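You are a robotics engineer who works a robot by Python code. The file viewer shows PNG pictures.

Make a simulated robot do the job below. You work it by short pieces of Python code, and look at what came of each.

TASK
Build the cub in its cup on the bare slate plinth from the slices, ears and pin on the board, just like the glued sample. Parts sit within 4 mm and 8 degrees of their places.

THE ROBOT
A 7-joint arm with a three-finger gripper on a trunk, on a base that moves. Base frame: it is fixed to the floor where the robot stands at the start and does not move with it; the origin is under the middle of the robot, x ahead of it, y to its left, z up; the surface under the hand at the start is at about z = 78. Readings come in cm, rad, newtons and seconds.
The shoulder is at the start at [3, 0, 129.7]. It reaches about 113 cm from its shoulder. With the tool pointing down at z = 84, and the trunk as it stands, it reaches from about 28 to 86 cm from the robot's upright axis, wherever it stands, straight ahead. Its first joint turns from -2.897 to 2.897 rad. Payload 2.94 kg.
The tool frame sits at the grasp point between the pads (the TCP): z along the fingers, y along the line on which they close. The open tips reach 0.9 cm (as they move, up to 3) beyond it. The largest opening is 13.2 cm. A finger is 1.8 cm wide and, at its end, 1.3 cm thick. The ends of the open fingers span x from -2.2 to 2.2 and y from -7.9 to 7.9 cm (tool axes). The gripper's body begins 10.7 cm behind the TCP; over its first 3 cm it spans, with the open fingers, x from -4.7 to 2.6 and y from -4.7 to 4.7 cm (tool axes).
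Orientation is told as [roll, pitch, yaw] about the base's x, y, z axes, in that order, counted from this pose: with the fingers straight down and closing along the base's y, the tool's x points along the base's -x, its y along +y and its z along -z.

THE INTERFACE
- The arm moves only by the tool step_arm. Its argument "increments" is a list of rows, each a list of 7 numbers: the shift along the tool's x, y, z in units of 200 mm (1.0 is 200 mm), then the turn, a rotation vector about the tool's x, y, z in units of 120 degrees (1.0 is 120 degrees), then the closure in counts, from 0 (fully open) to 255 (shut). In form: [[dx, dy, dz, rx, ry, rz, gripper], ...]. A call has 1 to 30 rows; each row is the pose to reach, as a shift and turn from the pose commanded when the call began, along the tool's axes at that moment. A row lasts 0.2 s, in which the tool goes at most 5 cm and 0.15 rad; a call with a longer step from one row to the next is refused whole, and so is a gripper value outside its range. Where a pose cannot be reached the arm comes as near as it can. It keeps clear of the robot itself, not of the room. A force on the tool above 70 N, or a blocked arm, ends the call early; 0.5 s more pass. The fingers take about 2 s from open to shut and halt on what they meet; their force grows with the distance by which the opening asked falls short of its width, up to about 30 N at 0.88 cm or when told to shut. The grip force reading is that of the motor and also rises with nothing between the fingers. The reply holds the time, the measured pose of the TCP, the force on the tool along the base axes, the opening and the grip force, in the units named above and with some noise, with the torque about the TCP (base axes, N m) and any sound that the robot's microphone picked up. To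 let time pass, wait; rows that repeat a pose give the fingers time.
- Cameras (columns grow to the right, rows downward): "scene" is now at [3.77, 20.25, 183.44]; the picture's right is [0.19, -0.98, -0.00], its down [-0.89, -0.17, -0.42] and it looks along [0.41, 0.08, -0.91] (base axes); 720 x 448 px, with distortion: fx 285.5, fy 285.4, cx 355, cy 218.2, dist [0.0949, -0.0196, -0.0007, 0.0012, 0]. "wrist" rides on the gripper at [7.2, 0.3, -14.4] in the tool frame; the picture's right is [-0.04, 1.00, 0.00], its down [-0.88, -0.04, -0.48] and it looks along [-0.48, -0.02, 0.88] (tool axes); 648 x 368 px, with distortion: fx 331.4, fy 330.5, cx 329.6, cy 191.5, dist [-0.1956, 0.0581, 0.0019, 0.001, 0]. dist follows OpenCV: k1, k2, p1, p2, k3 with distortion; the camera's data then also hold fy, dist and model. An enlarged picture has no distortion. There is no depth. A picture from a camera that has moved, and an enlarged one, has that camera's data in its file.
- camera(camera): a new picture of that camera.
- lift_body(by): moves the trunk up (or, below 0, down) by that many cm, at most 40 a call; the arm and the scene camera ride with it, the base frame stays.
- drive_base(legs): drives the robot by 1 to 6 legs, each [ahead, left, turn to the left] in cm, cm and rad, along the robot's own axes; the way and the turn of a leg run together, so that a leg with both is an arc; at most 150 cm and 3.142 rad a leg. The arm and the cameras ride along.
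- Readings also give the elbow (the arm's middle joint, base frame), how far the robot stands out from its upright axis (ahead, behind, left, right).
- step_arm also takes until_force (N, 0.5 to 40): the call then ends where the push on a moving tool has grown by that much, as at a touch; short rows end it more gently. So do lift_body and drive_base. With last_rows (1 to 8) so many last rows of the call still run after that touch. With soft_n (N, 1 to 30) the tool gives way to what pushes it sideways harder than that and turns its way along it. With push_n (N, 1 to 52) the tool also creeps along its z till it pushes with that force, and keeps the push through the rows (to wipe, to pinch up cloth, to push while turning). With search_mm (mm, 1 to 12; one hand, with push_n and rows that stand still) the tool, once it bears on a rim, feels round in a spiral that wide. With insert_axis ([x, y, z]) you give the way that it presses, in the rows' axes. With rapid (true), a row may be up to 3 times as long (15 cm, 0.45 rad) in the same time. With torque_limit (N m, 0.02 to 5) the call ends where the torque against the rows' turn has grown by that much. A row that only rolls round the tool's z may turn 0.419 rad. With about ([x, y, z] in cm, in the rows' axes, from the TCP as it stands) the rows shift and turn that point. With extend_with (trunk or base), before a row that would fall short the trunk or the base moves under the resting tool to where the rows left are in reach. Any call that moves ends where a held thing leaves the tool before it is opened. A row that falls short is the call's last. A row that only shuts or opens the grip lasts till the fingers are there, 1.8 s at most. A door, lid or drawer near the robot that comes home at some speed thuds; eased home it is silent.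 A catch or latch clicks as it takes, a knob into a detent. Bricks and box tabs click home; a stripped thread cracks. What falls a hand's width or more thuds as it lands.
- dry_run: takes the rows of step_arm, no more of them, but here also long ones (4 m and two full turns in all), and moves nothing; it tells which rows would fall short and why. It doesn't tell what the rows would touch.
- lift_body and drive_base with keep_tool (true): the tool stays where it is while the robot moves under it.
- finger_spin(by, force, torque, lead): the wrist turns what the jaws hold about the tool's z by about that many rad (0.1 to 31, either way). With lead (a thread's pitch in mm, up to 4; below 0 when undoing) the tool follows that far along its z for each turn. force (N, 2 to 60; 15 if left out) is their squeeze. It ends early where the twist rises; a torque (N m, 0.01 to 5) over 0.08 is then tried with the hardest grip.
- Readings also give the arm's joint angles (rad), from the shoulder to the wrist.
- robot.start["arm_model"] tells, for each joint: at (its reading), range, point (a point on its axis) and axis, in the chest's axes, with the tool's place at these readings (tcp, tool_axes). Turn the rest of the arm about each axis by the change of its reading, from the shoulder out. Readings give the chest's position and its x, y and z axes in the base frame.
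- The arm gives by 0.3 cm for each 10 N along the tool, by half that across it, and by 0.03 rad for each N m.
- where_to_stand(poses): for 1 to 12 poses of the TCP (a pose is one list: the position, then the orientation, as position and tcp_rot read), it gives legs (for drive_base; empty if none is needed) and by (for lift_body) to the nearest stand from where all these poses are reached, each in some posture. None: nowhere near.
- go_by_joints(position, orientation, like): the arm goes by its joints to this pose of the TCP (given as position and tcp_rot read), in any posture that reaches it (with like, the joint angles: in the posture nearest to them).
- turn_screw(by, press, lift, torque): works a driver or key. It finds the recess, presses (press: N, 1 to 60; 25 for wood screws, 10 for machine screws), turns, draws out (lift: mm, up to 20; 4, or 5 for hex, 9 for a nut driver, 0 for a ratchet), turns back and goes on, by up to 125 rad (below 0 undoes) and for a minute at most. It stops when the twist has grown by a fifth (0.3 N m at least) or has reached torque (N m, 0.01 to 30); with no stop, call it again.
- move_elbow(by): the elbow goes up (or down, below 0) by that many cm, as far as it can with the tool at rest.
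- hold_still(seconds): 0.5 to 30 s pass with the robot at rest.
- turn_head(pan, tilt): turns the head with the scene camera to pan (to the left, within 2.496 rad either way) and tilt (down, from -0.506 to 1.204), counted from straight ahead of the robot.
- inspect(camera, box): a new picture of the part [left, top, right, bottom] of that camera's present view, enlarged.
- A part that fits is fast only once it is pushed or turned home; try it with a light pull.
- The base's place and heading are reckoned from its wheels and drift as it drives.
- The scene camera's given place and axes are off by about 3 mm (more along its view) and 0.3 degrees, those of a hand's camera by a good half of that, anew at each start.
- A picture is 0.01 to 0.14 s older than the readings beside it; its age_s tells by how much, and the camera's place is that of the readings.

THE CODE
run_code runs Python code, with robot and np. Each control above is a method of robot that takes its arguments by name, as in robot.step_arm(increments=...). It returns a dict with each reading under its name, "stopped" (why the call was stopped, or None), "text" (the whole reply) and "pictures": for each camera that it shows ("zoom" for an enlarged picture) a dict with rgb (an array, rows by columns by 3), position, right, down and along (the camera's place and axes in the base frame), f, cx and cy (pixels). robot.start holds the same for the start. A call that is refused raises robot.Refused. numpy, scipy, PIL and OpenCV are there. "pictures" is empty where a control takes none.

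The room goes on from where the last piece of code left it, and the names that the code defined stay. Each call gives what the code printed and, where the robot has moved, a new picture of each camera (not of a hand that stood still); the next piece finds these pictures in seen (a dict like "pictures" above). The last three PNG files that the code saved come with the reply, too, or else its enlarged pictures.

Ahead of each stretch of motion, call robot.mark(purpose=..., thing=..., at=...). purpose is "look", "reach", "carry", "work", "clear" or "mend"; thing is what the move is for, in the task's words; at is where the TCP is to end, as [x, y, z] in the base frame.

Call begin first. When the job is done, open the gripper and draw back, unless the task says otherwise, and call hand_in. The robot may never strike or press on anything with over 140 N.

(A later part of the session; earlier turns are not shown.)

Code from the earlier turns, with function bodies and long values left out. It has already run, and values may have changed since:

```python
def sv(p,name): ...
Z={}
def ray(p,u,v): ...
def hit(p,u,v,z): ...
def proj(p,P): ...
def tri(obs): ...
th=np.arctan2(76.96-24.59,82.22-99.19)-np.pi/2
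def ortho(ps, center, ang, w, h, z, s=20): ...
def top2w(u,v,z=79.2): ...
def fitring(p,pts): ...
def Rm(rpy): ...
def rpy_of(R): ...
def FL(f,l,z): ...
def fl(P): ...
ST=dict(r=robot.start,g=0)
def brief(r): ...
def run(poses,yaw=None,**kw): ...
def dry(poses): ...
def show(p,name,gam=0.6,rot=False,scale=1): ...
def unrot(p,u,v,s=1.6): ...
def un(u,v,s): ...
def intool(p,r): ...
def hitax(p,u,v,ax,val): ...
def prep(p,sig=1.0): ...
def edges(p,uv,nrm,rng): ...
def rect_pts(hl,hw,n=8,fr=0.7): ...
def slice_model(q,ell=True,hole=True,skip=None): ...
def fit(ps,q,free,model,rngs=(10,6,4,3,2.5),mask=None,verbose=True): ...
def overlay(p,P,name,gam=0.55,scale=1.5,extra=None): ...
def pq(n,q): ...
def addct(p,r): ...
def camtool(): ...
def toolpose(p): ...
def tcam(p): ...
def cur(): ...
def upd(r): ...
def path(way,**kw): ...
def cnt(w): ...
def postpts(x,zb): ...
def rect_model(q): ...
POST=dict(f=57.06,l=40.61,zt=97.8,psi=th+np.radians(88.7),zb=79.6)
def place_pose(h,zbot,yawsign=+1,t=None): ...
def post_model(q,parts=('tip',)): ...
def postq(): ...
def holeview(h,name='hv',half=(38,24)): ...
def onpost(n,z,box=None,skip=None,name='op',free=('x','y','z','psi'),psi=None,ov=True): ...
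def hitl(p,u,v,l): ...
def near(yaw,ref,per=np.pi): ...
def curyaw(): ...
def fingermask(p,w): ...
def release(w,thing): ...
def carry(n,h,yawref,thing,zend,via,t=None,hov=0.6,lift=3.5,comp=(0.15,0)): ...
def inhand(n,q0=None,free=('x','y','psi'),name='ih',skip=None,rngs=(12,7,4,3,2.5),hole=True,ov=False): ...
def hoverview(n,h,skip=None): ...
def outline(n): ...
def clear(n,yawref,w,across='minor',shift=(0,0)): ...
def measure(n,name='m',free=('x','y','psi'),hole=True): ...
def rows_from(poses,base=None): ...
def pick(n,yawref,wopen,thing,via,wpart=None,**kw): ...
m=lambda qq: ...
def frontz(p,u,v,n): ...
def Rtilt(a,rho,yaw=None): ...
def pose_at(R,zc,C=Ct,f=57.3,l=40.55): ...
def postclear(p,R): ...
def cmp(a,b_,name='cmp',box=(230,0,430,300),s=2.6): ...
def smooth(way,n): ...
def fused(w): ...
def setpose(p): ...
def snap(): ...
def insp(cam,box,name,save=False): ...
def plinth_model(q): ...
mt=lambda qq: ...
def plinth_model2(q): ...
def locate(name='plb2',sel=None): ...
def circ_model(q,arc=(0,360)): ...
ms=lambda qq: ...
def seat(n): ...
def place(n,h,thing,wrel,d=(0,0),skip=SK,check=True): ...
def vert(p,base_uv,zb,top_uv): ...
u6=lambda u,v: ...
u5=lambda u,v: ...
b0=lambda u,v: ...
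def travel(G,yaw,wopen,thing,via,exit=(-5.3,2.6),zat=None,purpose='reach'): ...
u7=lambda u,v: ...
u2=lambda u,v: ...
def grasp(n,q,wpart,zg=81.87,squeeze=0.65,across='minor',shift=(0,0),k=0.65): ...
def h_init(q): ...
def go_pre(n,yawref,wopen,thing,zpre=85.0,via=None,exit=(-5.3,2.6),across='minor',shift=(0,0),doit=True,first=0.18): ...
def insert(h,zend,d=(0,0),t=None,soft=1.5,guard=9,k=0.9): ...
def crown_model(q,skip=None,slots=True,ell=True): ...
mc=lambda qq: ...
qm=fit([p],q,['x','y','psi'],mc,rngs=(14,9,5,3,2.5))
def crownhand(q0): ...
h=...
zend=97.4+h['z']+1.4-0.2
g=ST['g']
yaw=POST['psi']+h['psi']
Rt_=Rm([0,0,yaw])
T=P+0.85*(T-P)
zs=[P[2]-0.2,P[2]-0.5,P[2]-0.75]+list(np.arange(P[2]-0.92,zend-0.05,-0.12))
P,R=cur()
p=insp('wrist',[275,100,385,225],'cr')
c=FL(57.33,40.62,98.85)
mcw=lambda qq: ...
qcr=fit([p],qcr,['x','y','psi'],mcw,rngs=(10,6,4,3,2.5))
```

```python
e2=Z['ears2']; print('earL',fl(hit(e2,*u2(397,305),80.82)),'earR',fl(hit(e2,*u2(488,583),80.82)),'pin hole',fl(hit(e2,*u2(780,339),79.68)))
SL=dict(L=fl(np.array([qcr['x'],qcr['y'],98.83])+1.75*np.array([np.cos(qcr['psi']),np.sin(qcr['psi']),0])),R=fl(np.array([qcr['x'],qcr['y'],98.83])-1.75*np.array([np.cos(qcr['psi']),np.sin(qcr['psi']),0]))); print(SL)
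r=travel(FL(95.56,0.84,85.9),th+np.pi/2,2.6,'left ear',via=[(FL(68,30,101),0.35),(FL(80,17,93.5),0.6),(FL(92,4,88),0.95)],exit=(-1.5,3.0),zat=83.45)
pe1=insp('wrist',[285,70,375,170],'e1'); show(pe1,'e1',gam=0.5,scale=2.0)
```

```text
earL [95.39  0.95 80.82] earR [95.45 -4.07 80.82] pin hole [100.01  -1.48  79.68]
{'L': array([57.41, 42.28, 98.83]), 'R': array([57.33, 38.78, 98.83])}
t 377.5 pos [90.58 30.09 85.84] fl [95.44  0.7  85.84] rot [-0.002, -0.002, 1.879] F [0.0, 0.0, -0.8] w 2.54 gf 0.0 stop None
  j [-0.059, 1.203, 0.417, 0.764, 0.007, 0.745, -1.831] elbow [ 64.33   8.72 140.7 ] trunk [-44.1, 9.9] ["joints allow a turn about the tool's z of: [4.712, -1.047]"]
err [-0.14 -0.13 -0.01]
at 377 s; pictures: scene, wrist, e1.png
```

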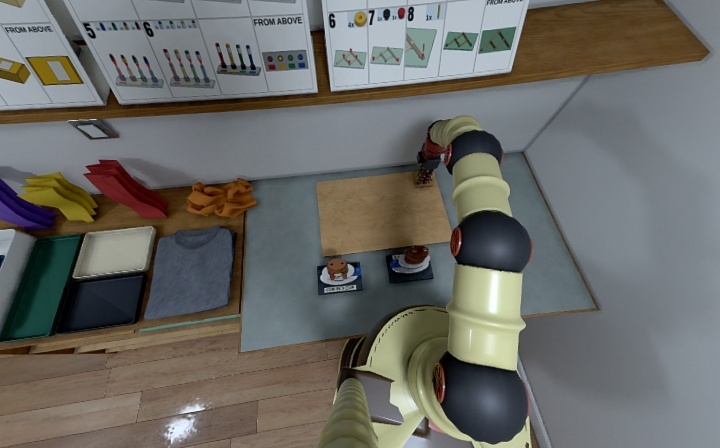

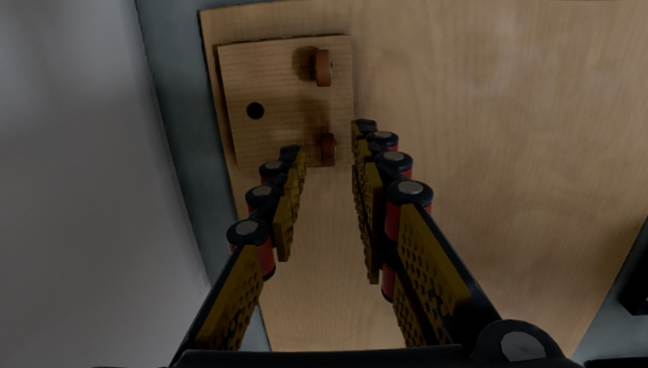

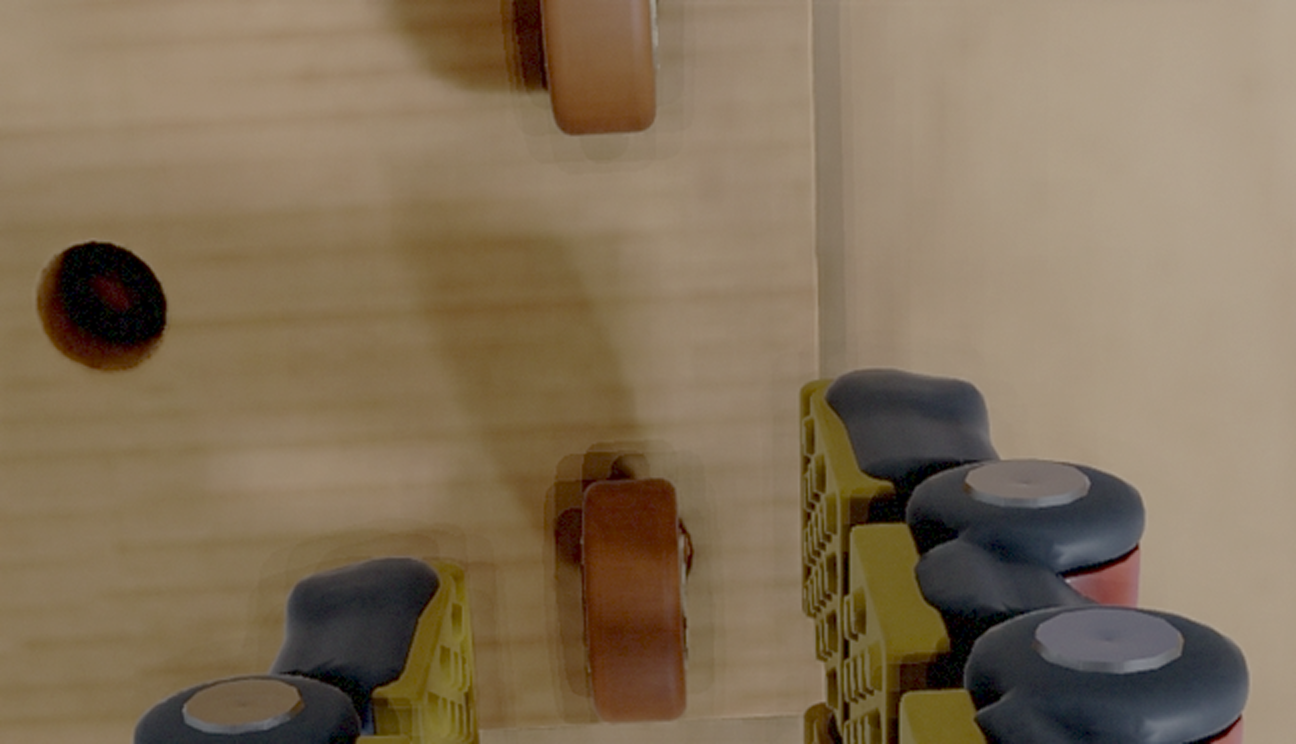

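```python
def earpose(p,near_uv,far_uv,l_uv,r_uv,z=80.82):
    A=hit(p,*near_uv,z);B=hit(p,*far_uv,z); o,dA=ray(p,*near_uv); _,dB=ray(p,*far_uv); dm=(dA+dB)/2; dm/=np.linalg.norm(dm); C=o+dm*(z-o[2])/dm[2]
    rad=np.linalg.norm(C-o)*np.sin(np.arccos(dA@dB)/2); yaw=np.arctan2(*(B-A)[1::-1])
    tk=np.linalg.norm(hit(p,*l_uv,z+0.9)-hit(p,*r_uv,z+0.9)); print('ear centre',fl(C),'r %.3f thick %.3f yaw-th %.1f'%(rad,tk,np.degrees(yaw-th))); return C,yaw
C,yawE=earpose(pe1,u2(630,479),u2(639,721),u2(584,600),u2(684,600))
print(fl(cur()[0]))
def eargrasp(C,yawE,k=0.7):
    P,R=cur(); Rg=Rm([0,0,yawE]); G0=np.r_[C[:2],83.45]+Rg@[0,0.05,0]; G=np.r_[P[:2]+k*(G0-P)[:2],83.45]; g=ST['g']
    poses=[(np.r_[P[:2]+a*(G-P)[:2],P[2]+b_*(G[2]-P[2])],Rg,g) for a,b_ in ((0.7,0.12),(1,0.35),(1,0.62),(1,0.85),(1,1))]+[(G,Rg,cnt(0.25))]
    r=run(poses,yawE,until_force=6); print('err',fl(cur()[0]-G0)); return r
r=eargrasp(C,yawE); PE=cur(); CE=PE[1].T@(C-PE[0]); print('ear in tool',CE)
pg=tcam(insp('wrist',[295,120,365,190],'e2')); show(pg,'e2',gam=0.45,scale=1.8)
```

```text
ear centre [95.56  0.94 80.82] r 1.051 thick 0.835 yaw-th 89.2
[95.42  0.71 85.89]
t 380.5 pos [90.8  30.51 83.48] fl [95.78  1.03 83.48] rot [0.003, -0.001, 1.871] F [0.0, 1.3, 0.2] w 0.8 gf 24.0 stop None
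  j [-0.065, 1.272, 0.394, 0.717, 0.0, 0.754, -1.812] elbow [ 64.59   8.78 137.98] trunk [-44.1, 9.9] ["joints allow a turn about the tool's z of: [4.712, -1.047]"]
err [0.24 0.05 0.04]
ear in tool [0.05 0.18 2.67]
at 381 s; pictures: scene, wrist, e2.png
```

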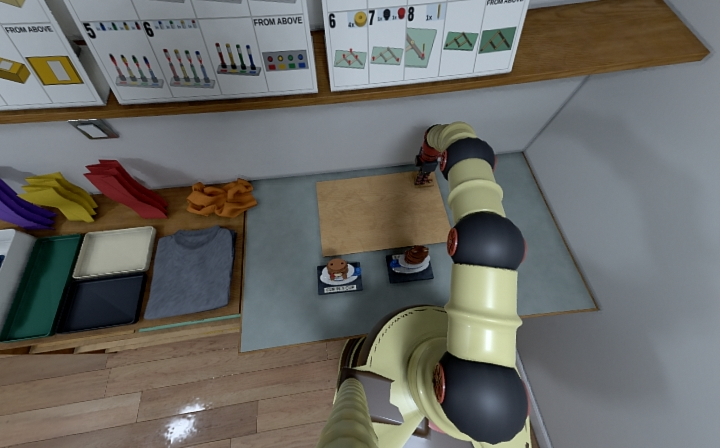

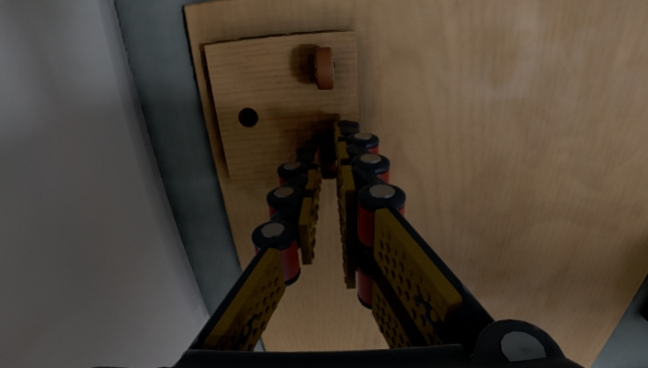

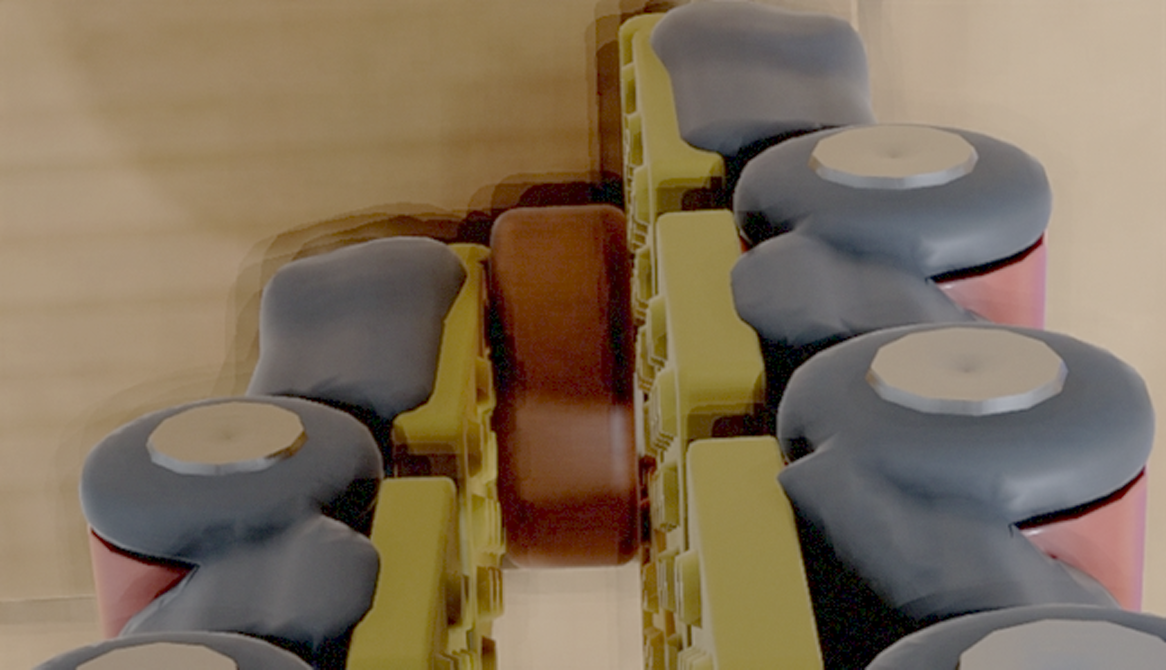

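```python
def earcarry(slot,thing):
    P,R=cur(); y0=curyaw(); yaw=qcr['psi']; g=ST['g']; Rh=Rm([0,0,yaw]); Ph=FL(slot[0]+0.05,slot[1],104.7)-Rh@[CE[0],-0.05,0]
    way=[(P+[0,0,2.2],[0,0,y0],g),(P+FL(-0.8,0.7,4.5),[0,0,y0],g),(FL(83,16,93.5),[0,0,yaw],g),(FL(66,slot[1]-8,104.5),[0,0,yaw],g),(Ph+FL(1.2,-1.0,0.6),[0,0,yaw],g),(Ph,[0,0,yaw],g)]
    poses,yw=path(way,vmax=3.8); poses=[(P+[0,0,0.4],Rm([0,0,y0]),g)]+poses
    r=robot.dry_run(increments=rows_from(poses))
    if 'every row is in reach' not in r['text']: print(r['text']); return
    robot.mark(purpose='carry',thing=thing,at=[float(Ph[0]),float(Ph[1]),102.6])
    r=run(poses,yw); print('err',fl(cur()[0]-Ph)); return r
r=earcarry(SL['L'],'left ear')
pe3=insp('wrist',[295,95,365,185],'e3')
overlay(pe3,crown_model(qcr)[0],'e3',gam=0.45,scale=2.2)
show(insp('scene',[326,252,354,284],'e3s'),'e3s',gam=0.55,scale=1.5)
```

```text
t 385.0 pos [ 41.14  57.79 104.56] fl [ 56.95  42.29 104.56] rot [-0.001, 0.002, 1.862] F [-0.6, 0.0, 0.0] w 0.8 gf 23.2 stop None
  j [-0.899, 0.126, 0.829, 1.866, -0.01, 0.318, -0.958] elbow [ 42.34  32.84 169.54] trunk [-44.1, 9.9] ["joints allow a turn about the tool's z of: [3.84, -1.92]"]
err [-0.45 -0.07 -0.2 ]
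at 385 s; pictures: scene, wrist, e3.png, e3s.png
```

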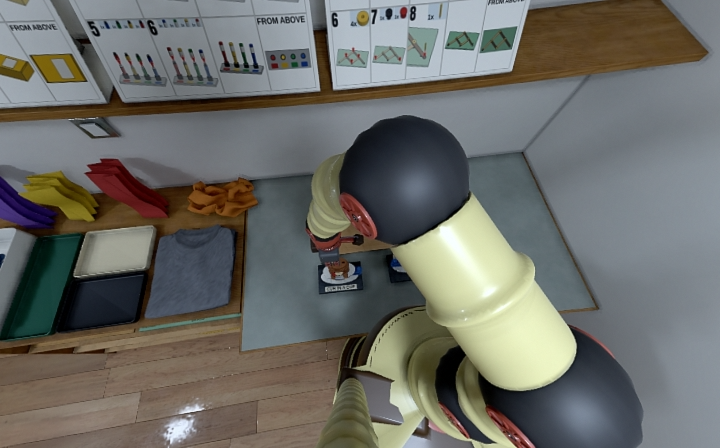

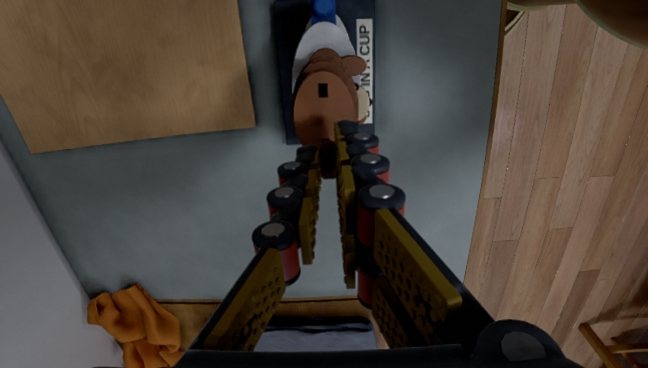

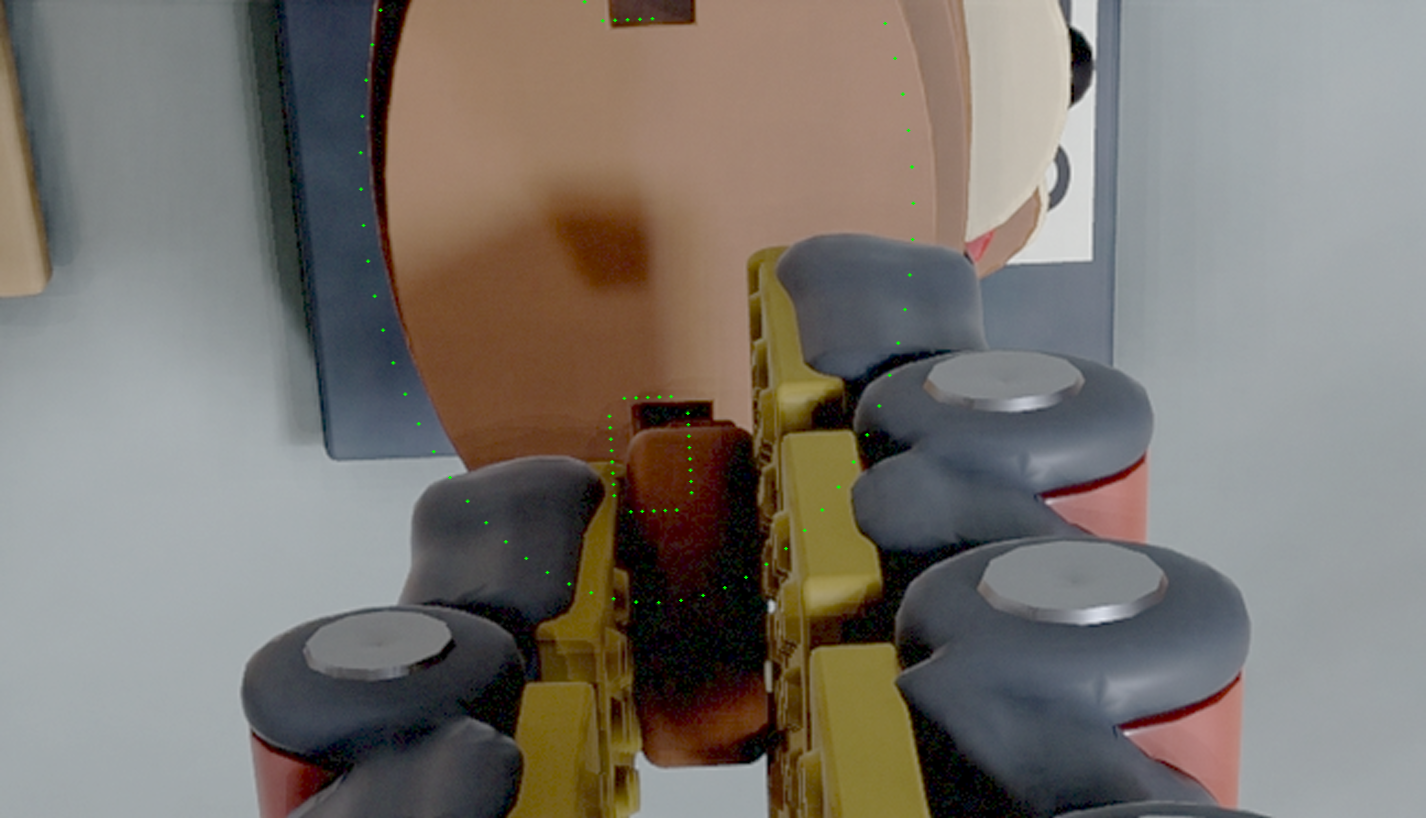

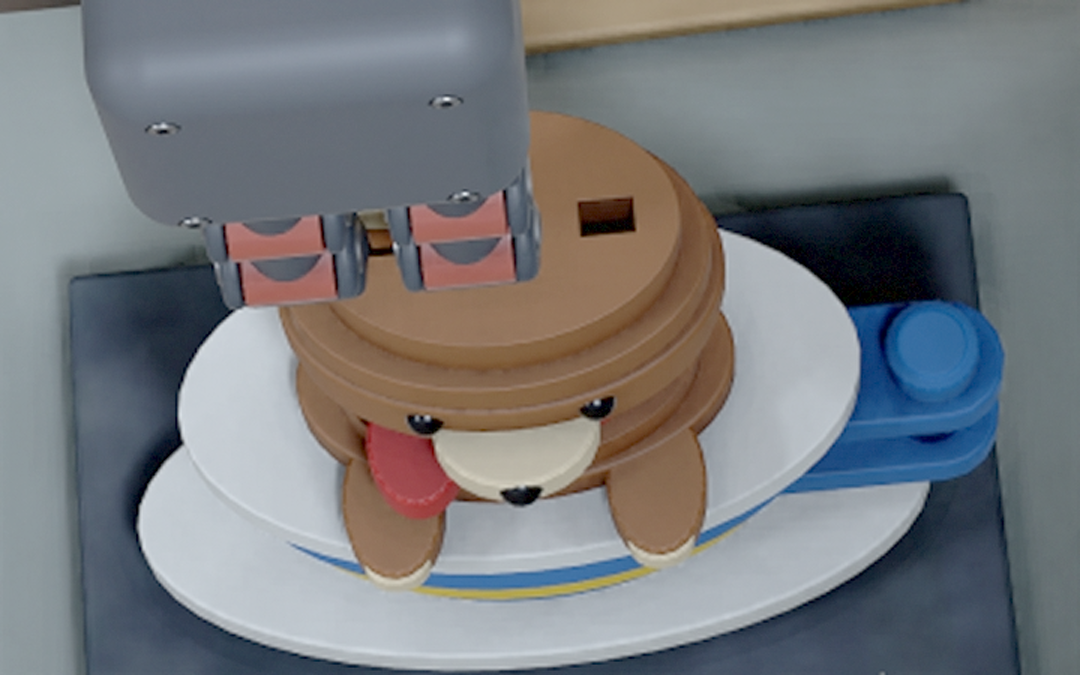

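```python
P,R=cur(); print(fl(P), rpy_of(R))
p=Z['e3']; print(p['rgb'].shape,p['f'],p['cx'],p['cy'])
show(p,'a',0.6,scale=2.2)
w=robot.camera(camera='wrist')['pictures']['wrist']; show(w,'b',0.6,scale=2)
```

```text
[ 56.97  42.27 104.5 ] [-0.    0.    1.86]
(372, 648, 3) 1336.3 322.5 398.5
at 385 s; pictures: a.png, b.png
```

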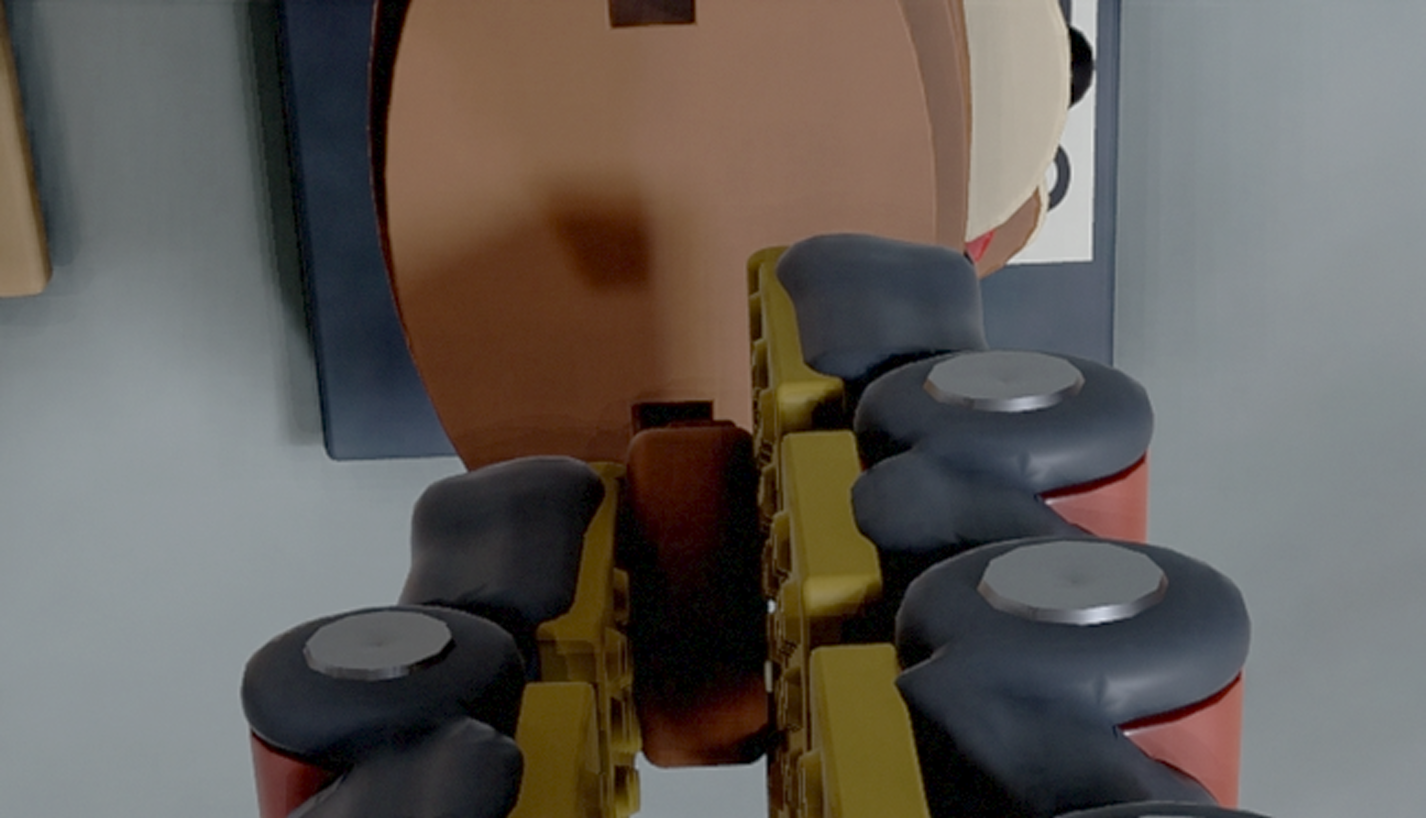

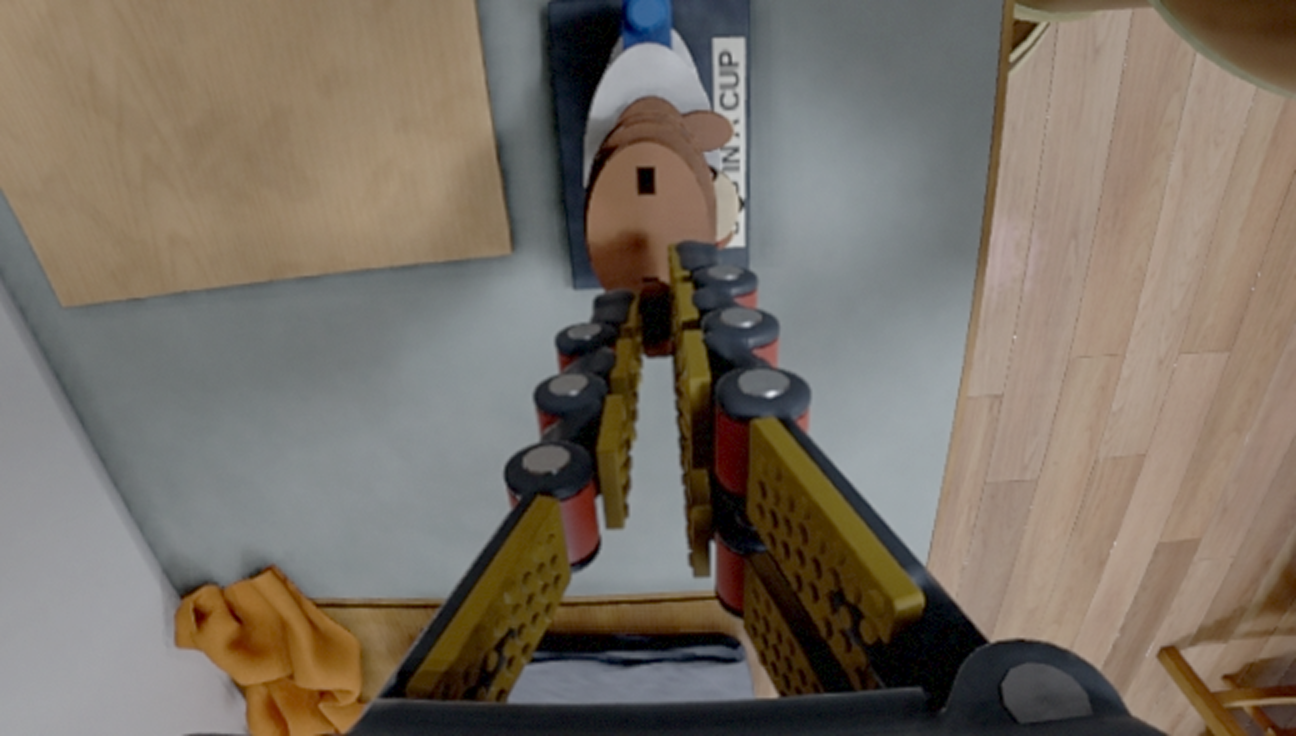

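```python
p1=insp('wrist',[285,120,375,190],'e4'); print(p1['rgb'].shape)
show(p1,'a',0.45,scale=2)
s=robot.camera(camera='scene')['pictures']['scene']
uv=proj(s,FL(57.4,42.3,99.5))[0]; print(uv, fl(np.array(s['position'])))
p2=insp('scene',[uv[0]-30,uv[1]-25,uv[0]+30,uv[1]+20],'e5'); show(p2,'b',0.6,scale=2)
p3=insp('wrist',[270,60,380,160],'e6'); 
q=fit([p3],qcr,['x','y','psi'],lambda qq:crown_model(qq,skip=[(270,60)]),rngs=(16,10,6,4,3)); pq('crown',q)
overlay(p3,crown_model(q)[0],'c',0.6,2)
```

```text
(372, 648, 3)
[335.29 259.85] [ 29.69  39.45 191.46]
crown f,l,z [57.21 40.58 98.85] psi-th 88.6 a 2.900 b 1.900 hl 0.860 hw 0.560 _med 0.418 _in 0.849
at 385 s; pictures: a.png, b.png, c.png
```

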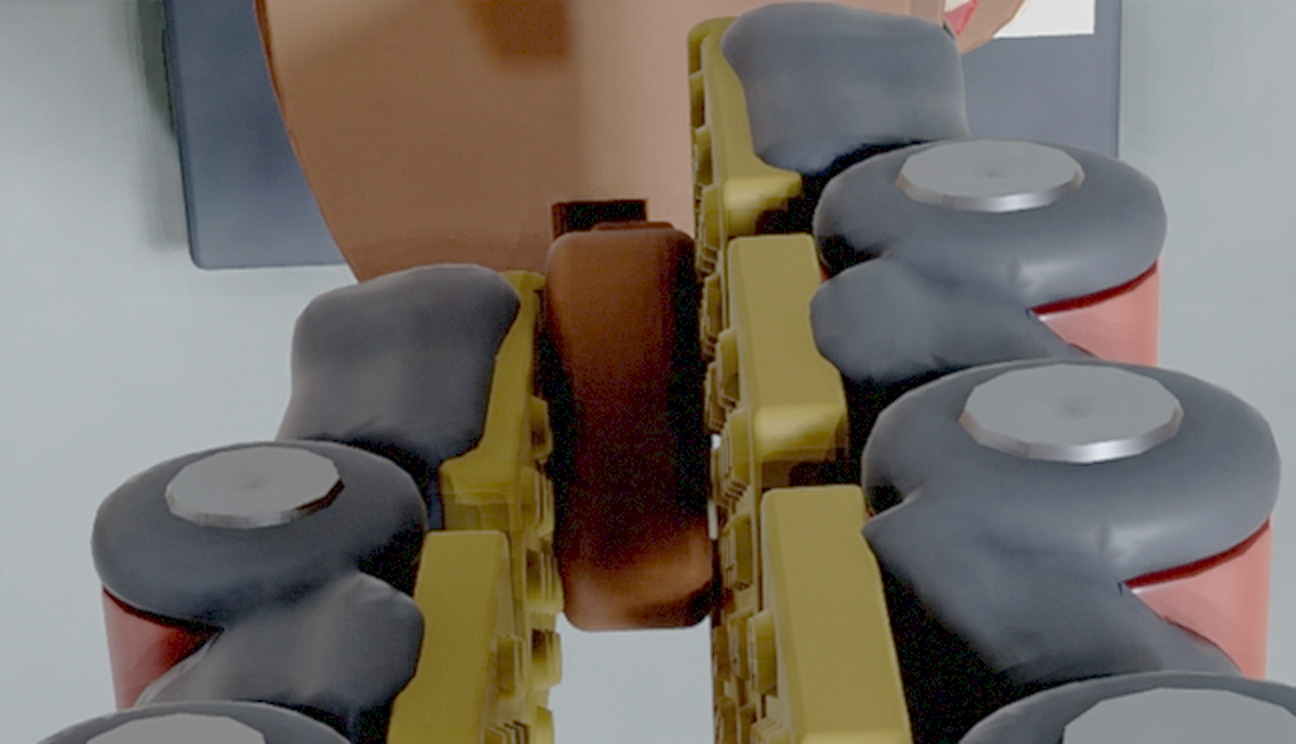

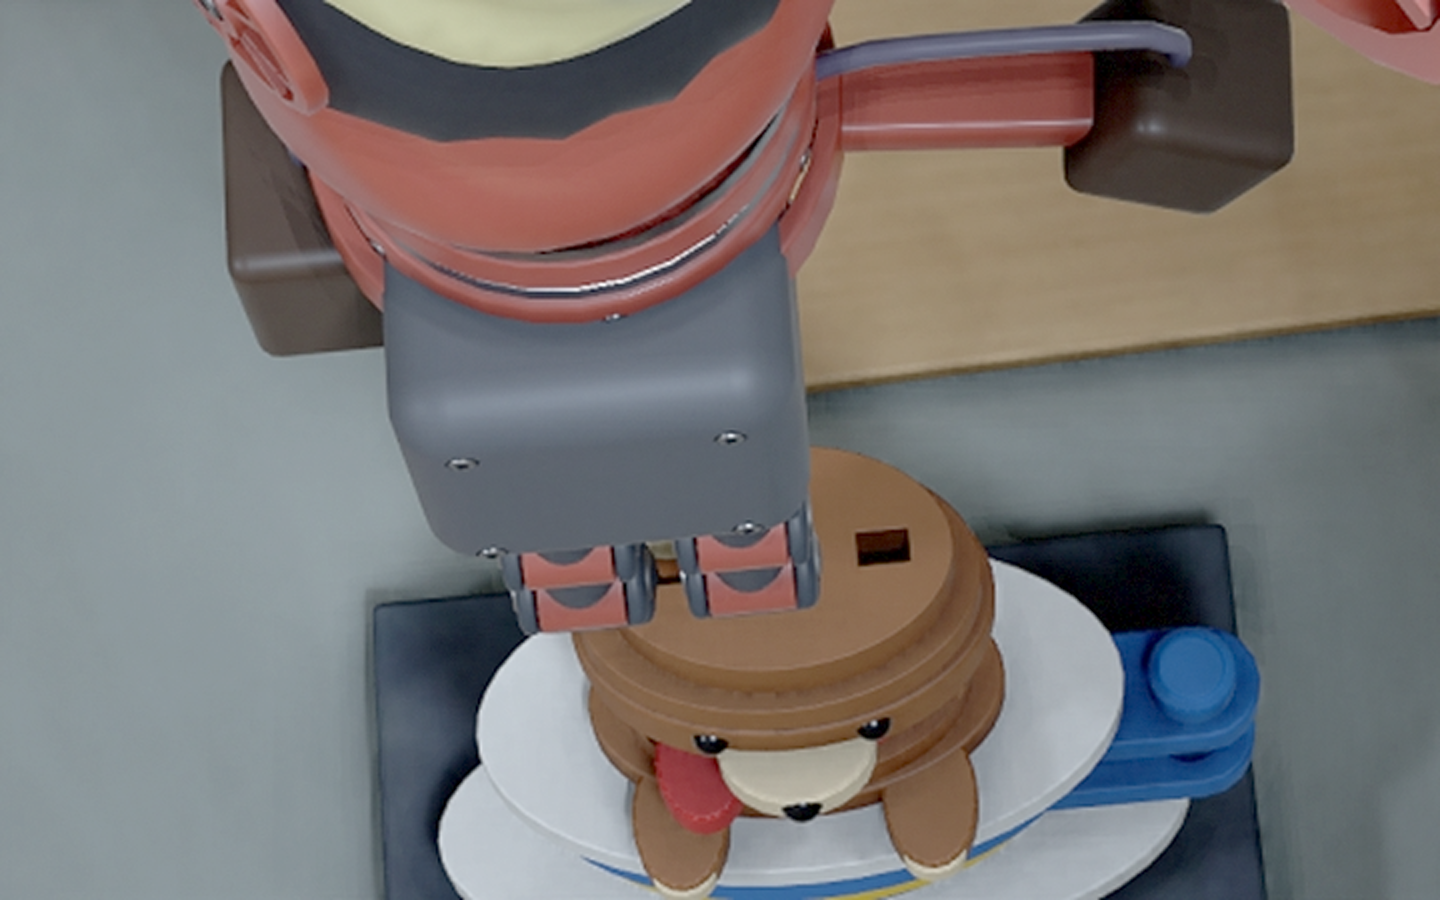

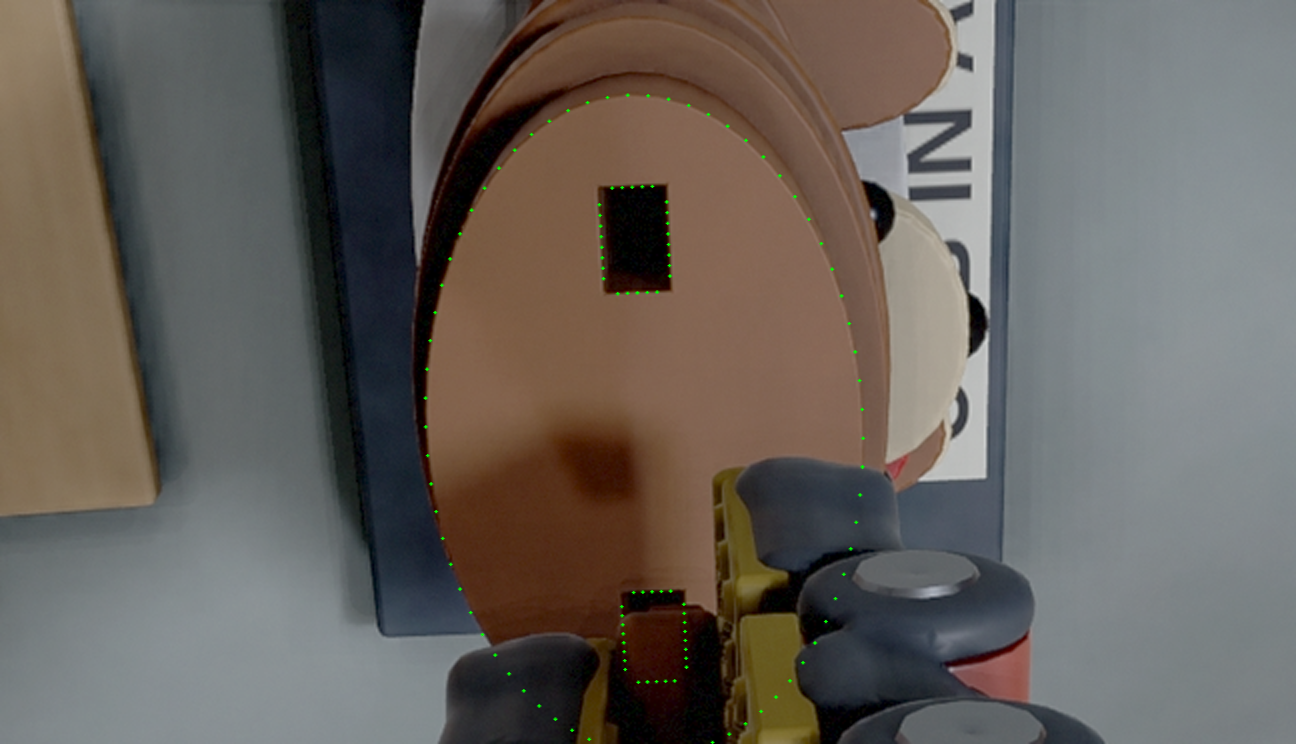

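```python
t=tcam(Z['e4']); P,R=cur(); zc=P[2]-98.83; print(zc, t['position'])
A=hitax(t,*un(552,202,2),2,zc);B=hitax(t,*un(647,200,2),2,zc); print('slot near edge',A,B,'centre',(A+B)/2-[0.43,0,0])
for z in (4.3,4.5,4.7,4.9,5.1):
    A=hitax(t,*un(592,224,2),2,z);B=hitax(t,*un(674,222,2),2,z); print(z,A,B,'centre if half-length .4',(A+B)/2-[0.4,0,0])
o,dA=ray(t,*un(620,229,2)); _,dB=ray(t,*un(637,630,2)); dm=(dA+dB)/2; dm/=np.linalg.norm(dm); ha=np.arccos(dA@dB)/2
for r in (1.0,1.05,1.1): print(r,o+dm*r/np.sin(ha))
print('slot centre by fit', R.T@(crown_model(dict(q,hx=0),ell=False)[0].reshape(2,-1,3).mean(1)-P).T)
print(CE)
```

```text
5.673799963042441 [  7.32   0.31 -14.37]
slot near edge [ 0.35 -0.55  5.67] [0.34 0.02 5.67] centre [-0.09 -0.27  5.67]
4.3 [ 0.69 -0.28  4.3 ] [0.68 0.19 4.3 ] centre if half-length .4 [ 0.28 -0.04  4.3 ]
4.5 [ 0.62 -0.28  4.5 ] [0.61 0.19 4.5 ] centre if half-length .4 [ 0.21 -0.05  4.5 ]
4.7 [ 0.55 -0.29  4.7 ] [0.54 0.19 4.7 ] centre if half-length .4 [ 0.14 -0.05  4.7 ]
4.9 [ 0.48 -0.29  4.9 ] [0.47 0.18 4.9 ] centre if half-length .4 [ 0.07 -0.06  4.9 ]
5.1 [ 0.4 -0.3  5.1] [0.4  0.18 5.1 ] centre if half-length .4 [-0.   -0.06  5.1 ]
1.0 [ 0.52 -0.07  1.7 ]
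1.05 [ 0.18 -0.08  2.5 ]
1.1 [-0.16 -0.1   3.3 ]
slot centre by fit [[ 3.42 -0.08]
 [-0.27 -0.28]
 [ 5.66  5.65]]
[0.05 0.18 2.67]
at 385 s; pictures: none, as the robot has not moved
```

```python
def tstep(lst,**kw):
    rows=[[float(d[0])/20,float(d[1])/20,float(d[2])/20,0,0,0,int(ST['g'])] for d in lst]
    r=upd(robot.step_arm(increments=rows,**kw)); brief(r); return r
P0,R0_=cur()
r=tstep([(-0.12,-0.13,0.2),(-0.16,-0.18,0.5)],until_force=3)
P,R=cur(); print(fl(P),R0_.T@(P-P0))
p1=insp('wrist',[300,120,360,160],'e7'); show(p1,'a',0.45,scale=2)
p3=insp('wrist',[270,60,380,160],'e8'); 
q=fit([p3],q,['x','y','psi'],lambda qq:crown_model(qq,skip=[(270,60)]),rngs=(16,10,6,4,3)); pq('crown',q)
overlay(p3,crown_model(q)[0],'c',0.6,2)
print('slot centre by fit', (R.T@(crown_model(q,ell=False)[0].reshape(2,-1,3).mean(1)-P).T).T)
```

```text
t 386.0 pos [ 41.28  57.97 104.1 ] fl [ 57.14  42.42 104.1 ] rot [0.001, 0.0, 1.862] F [-0.1, -0.1, -0.4] w 0.8 gf 23.4 stop None
  j [-0.899, 0.14, 0.831, 1.854, -0.003, 0.312, -0.963] elbow [ 42.85  32.86 169.1 ] trunk [-44.1, 9.9] ["joints allow a turn about the tool's z of: [3.84, -1.92]"]
[ 57.17  42.4  104.06] [-0.14 -0.2   0.45]
crown f,l,z [57.28 40.54 98.85] psi-th 88.5 a 2.900 b 1.900 hl 0.860 hw 0.560 _med 0.452 _in 0.796
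slot centre by fit [[ 3.61 -0.15  5.21]
 [ 0.11 -0.16  5.2 ]]
at 386 s; pictures: scene, wrist, a.png, c.png
```

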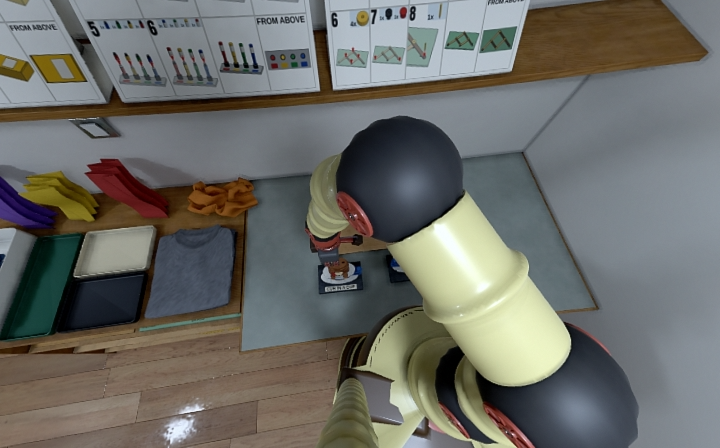

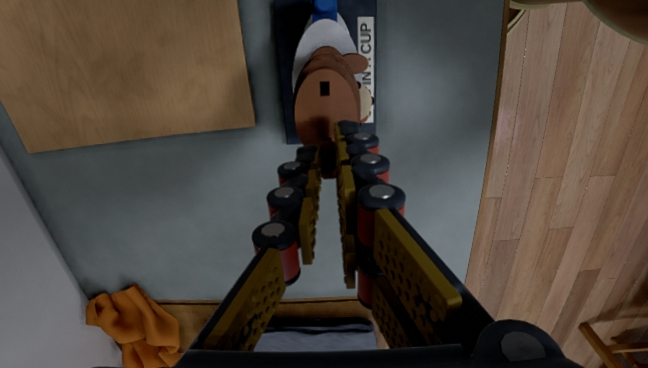

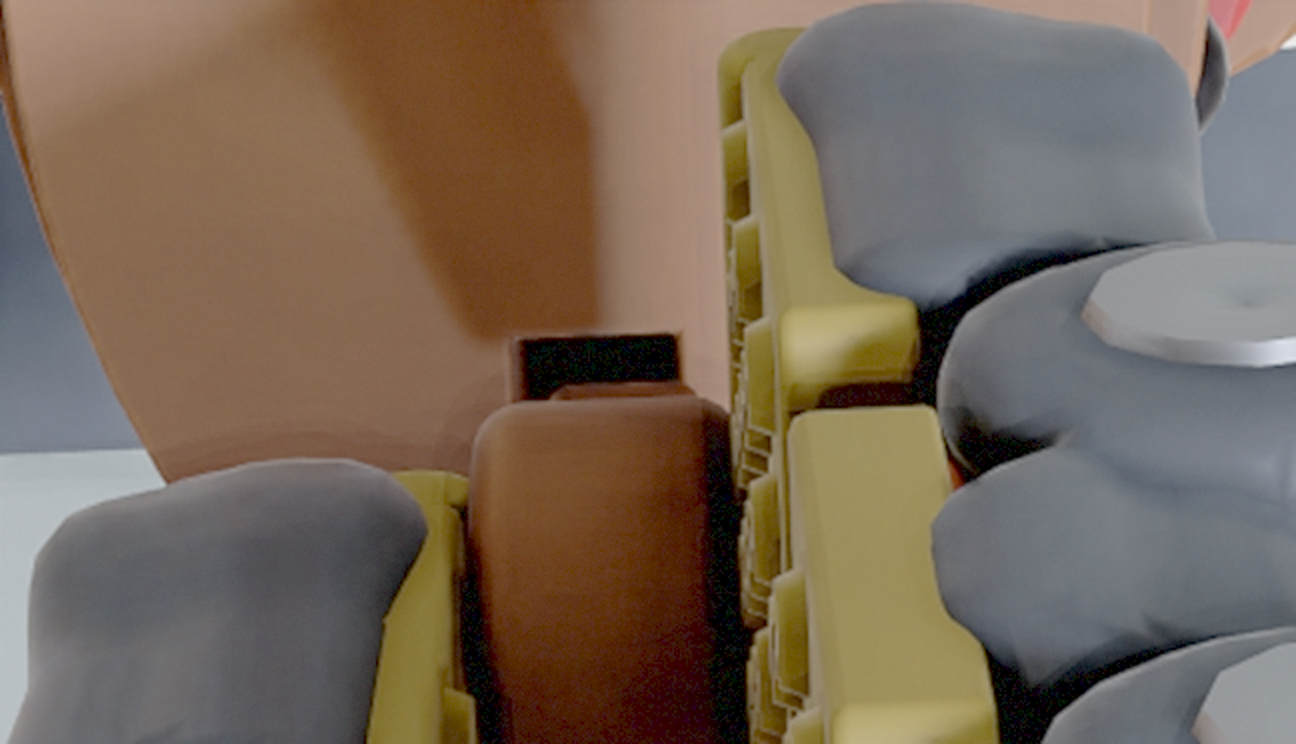

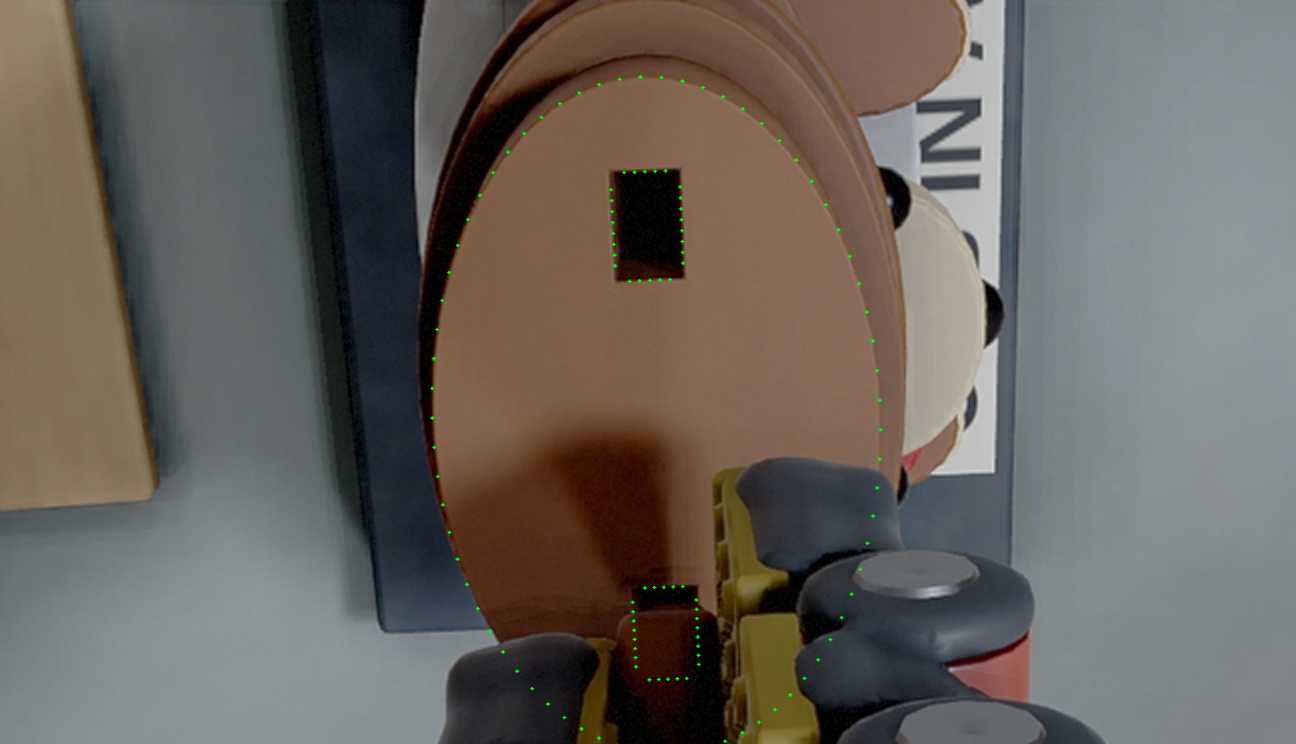

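```python
P0,R0_=cur()
r=tstep([(0,-0.09,0.1),(0,-0.1,0.3),(0,-0.1,0.5),(0,-0.1,0.75),(0,-0.1,1.0),(0,-0.1,1.25),(0,-0.1,1.5),(0,-0.1,1.75)],until_force=4,soft_n=1.5)
P,R=cur(); print(fl(P),R0_.T@(P-P0))
p1=insp('wrist',[300,120,360,160],'e9'); show(p1,'a',0.45,scale=2)
p3=insp('wrist',[270,50,380,150],'e10'); 
q=fit([p3],q,['x','y','psi'],lambda qq:crown_model(qq,skip=[(270,60)]),rngs=(16,10,6,4,3)); pq('crown',q)
overlay(p3,crown_model(q)[0],'c',0.6,2)
print('slot centre by fit', (R.T@(crown_model(q,ell=False)[0].reshape(2,-1,3).mean(1)-P).T).T)
```

```text
t 387.6 pos [ 41.48  58.07 103.41] fl [ 57.36  42.46 103.41] rot [-0.001, 0.001, 1.862] F [-0.5, 1.3, -0.5] w 0.8 gf 23.9 stop stopped in row 6: the force on the tool changed by as much as was asked; the commanded pose now lies on the row's line, as far along as the tool got
  j [-0.895, 0.154, 0.836, 1.845, 0.003, 0.302, -0.974] elbow [ 43.14  33.11 168.36] trunk [-44.1, 9.9] ["joints allow a turn about the tool's z of: [3.84, -1.92]", "stopped in row 6: the force on the tool changed by as much as was asked; the commanded pose now lies on the row's line, as far along as the tool got"]
[ 57.36  42.39 103.4 ] [ 0.01 -0.19  0.65]
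crown f,l,z [57.33 40.49 98.85] psi-th 88.5 a 2.900 b 1.900 hl 0.860 hw 0.560 _med 0.397 _in 0.800
slot centre by fit [[ 3.65 -0.01  4.55]
 [ 0.15 -0.03  4.55]]
at 388 s; pictures: scene, wrist, a.png, c.png
```

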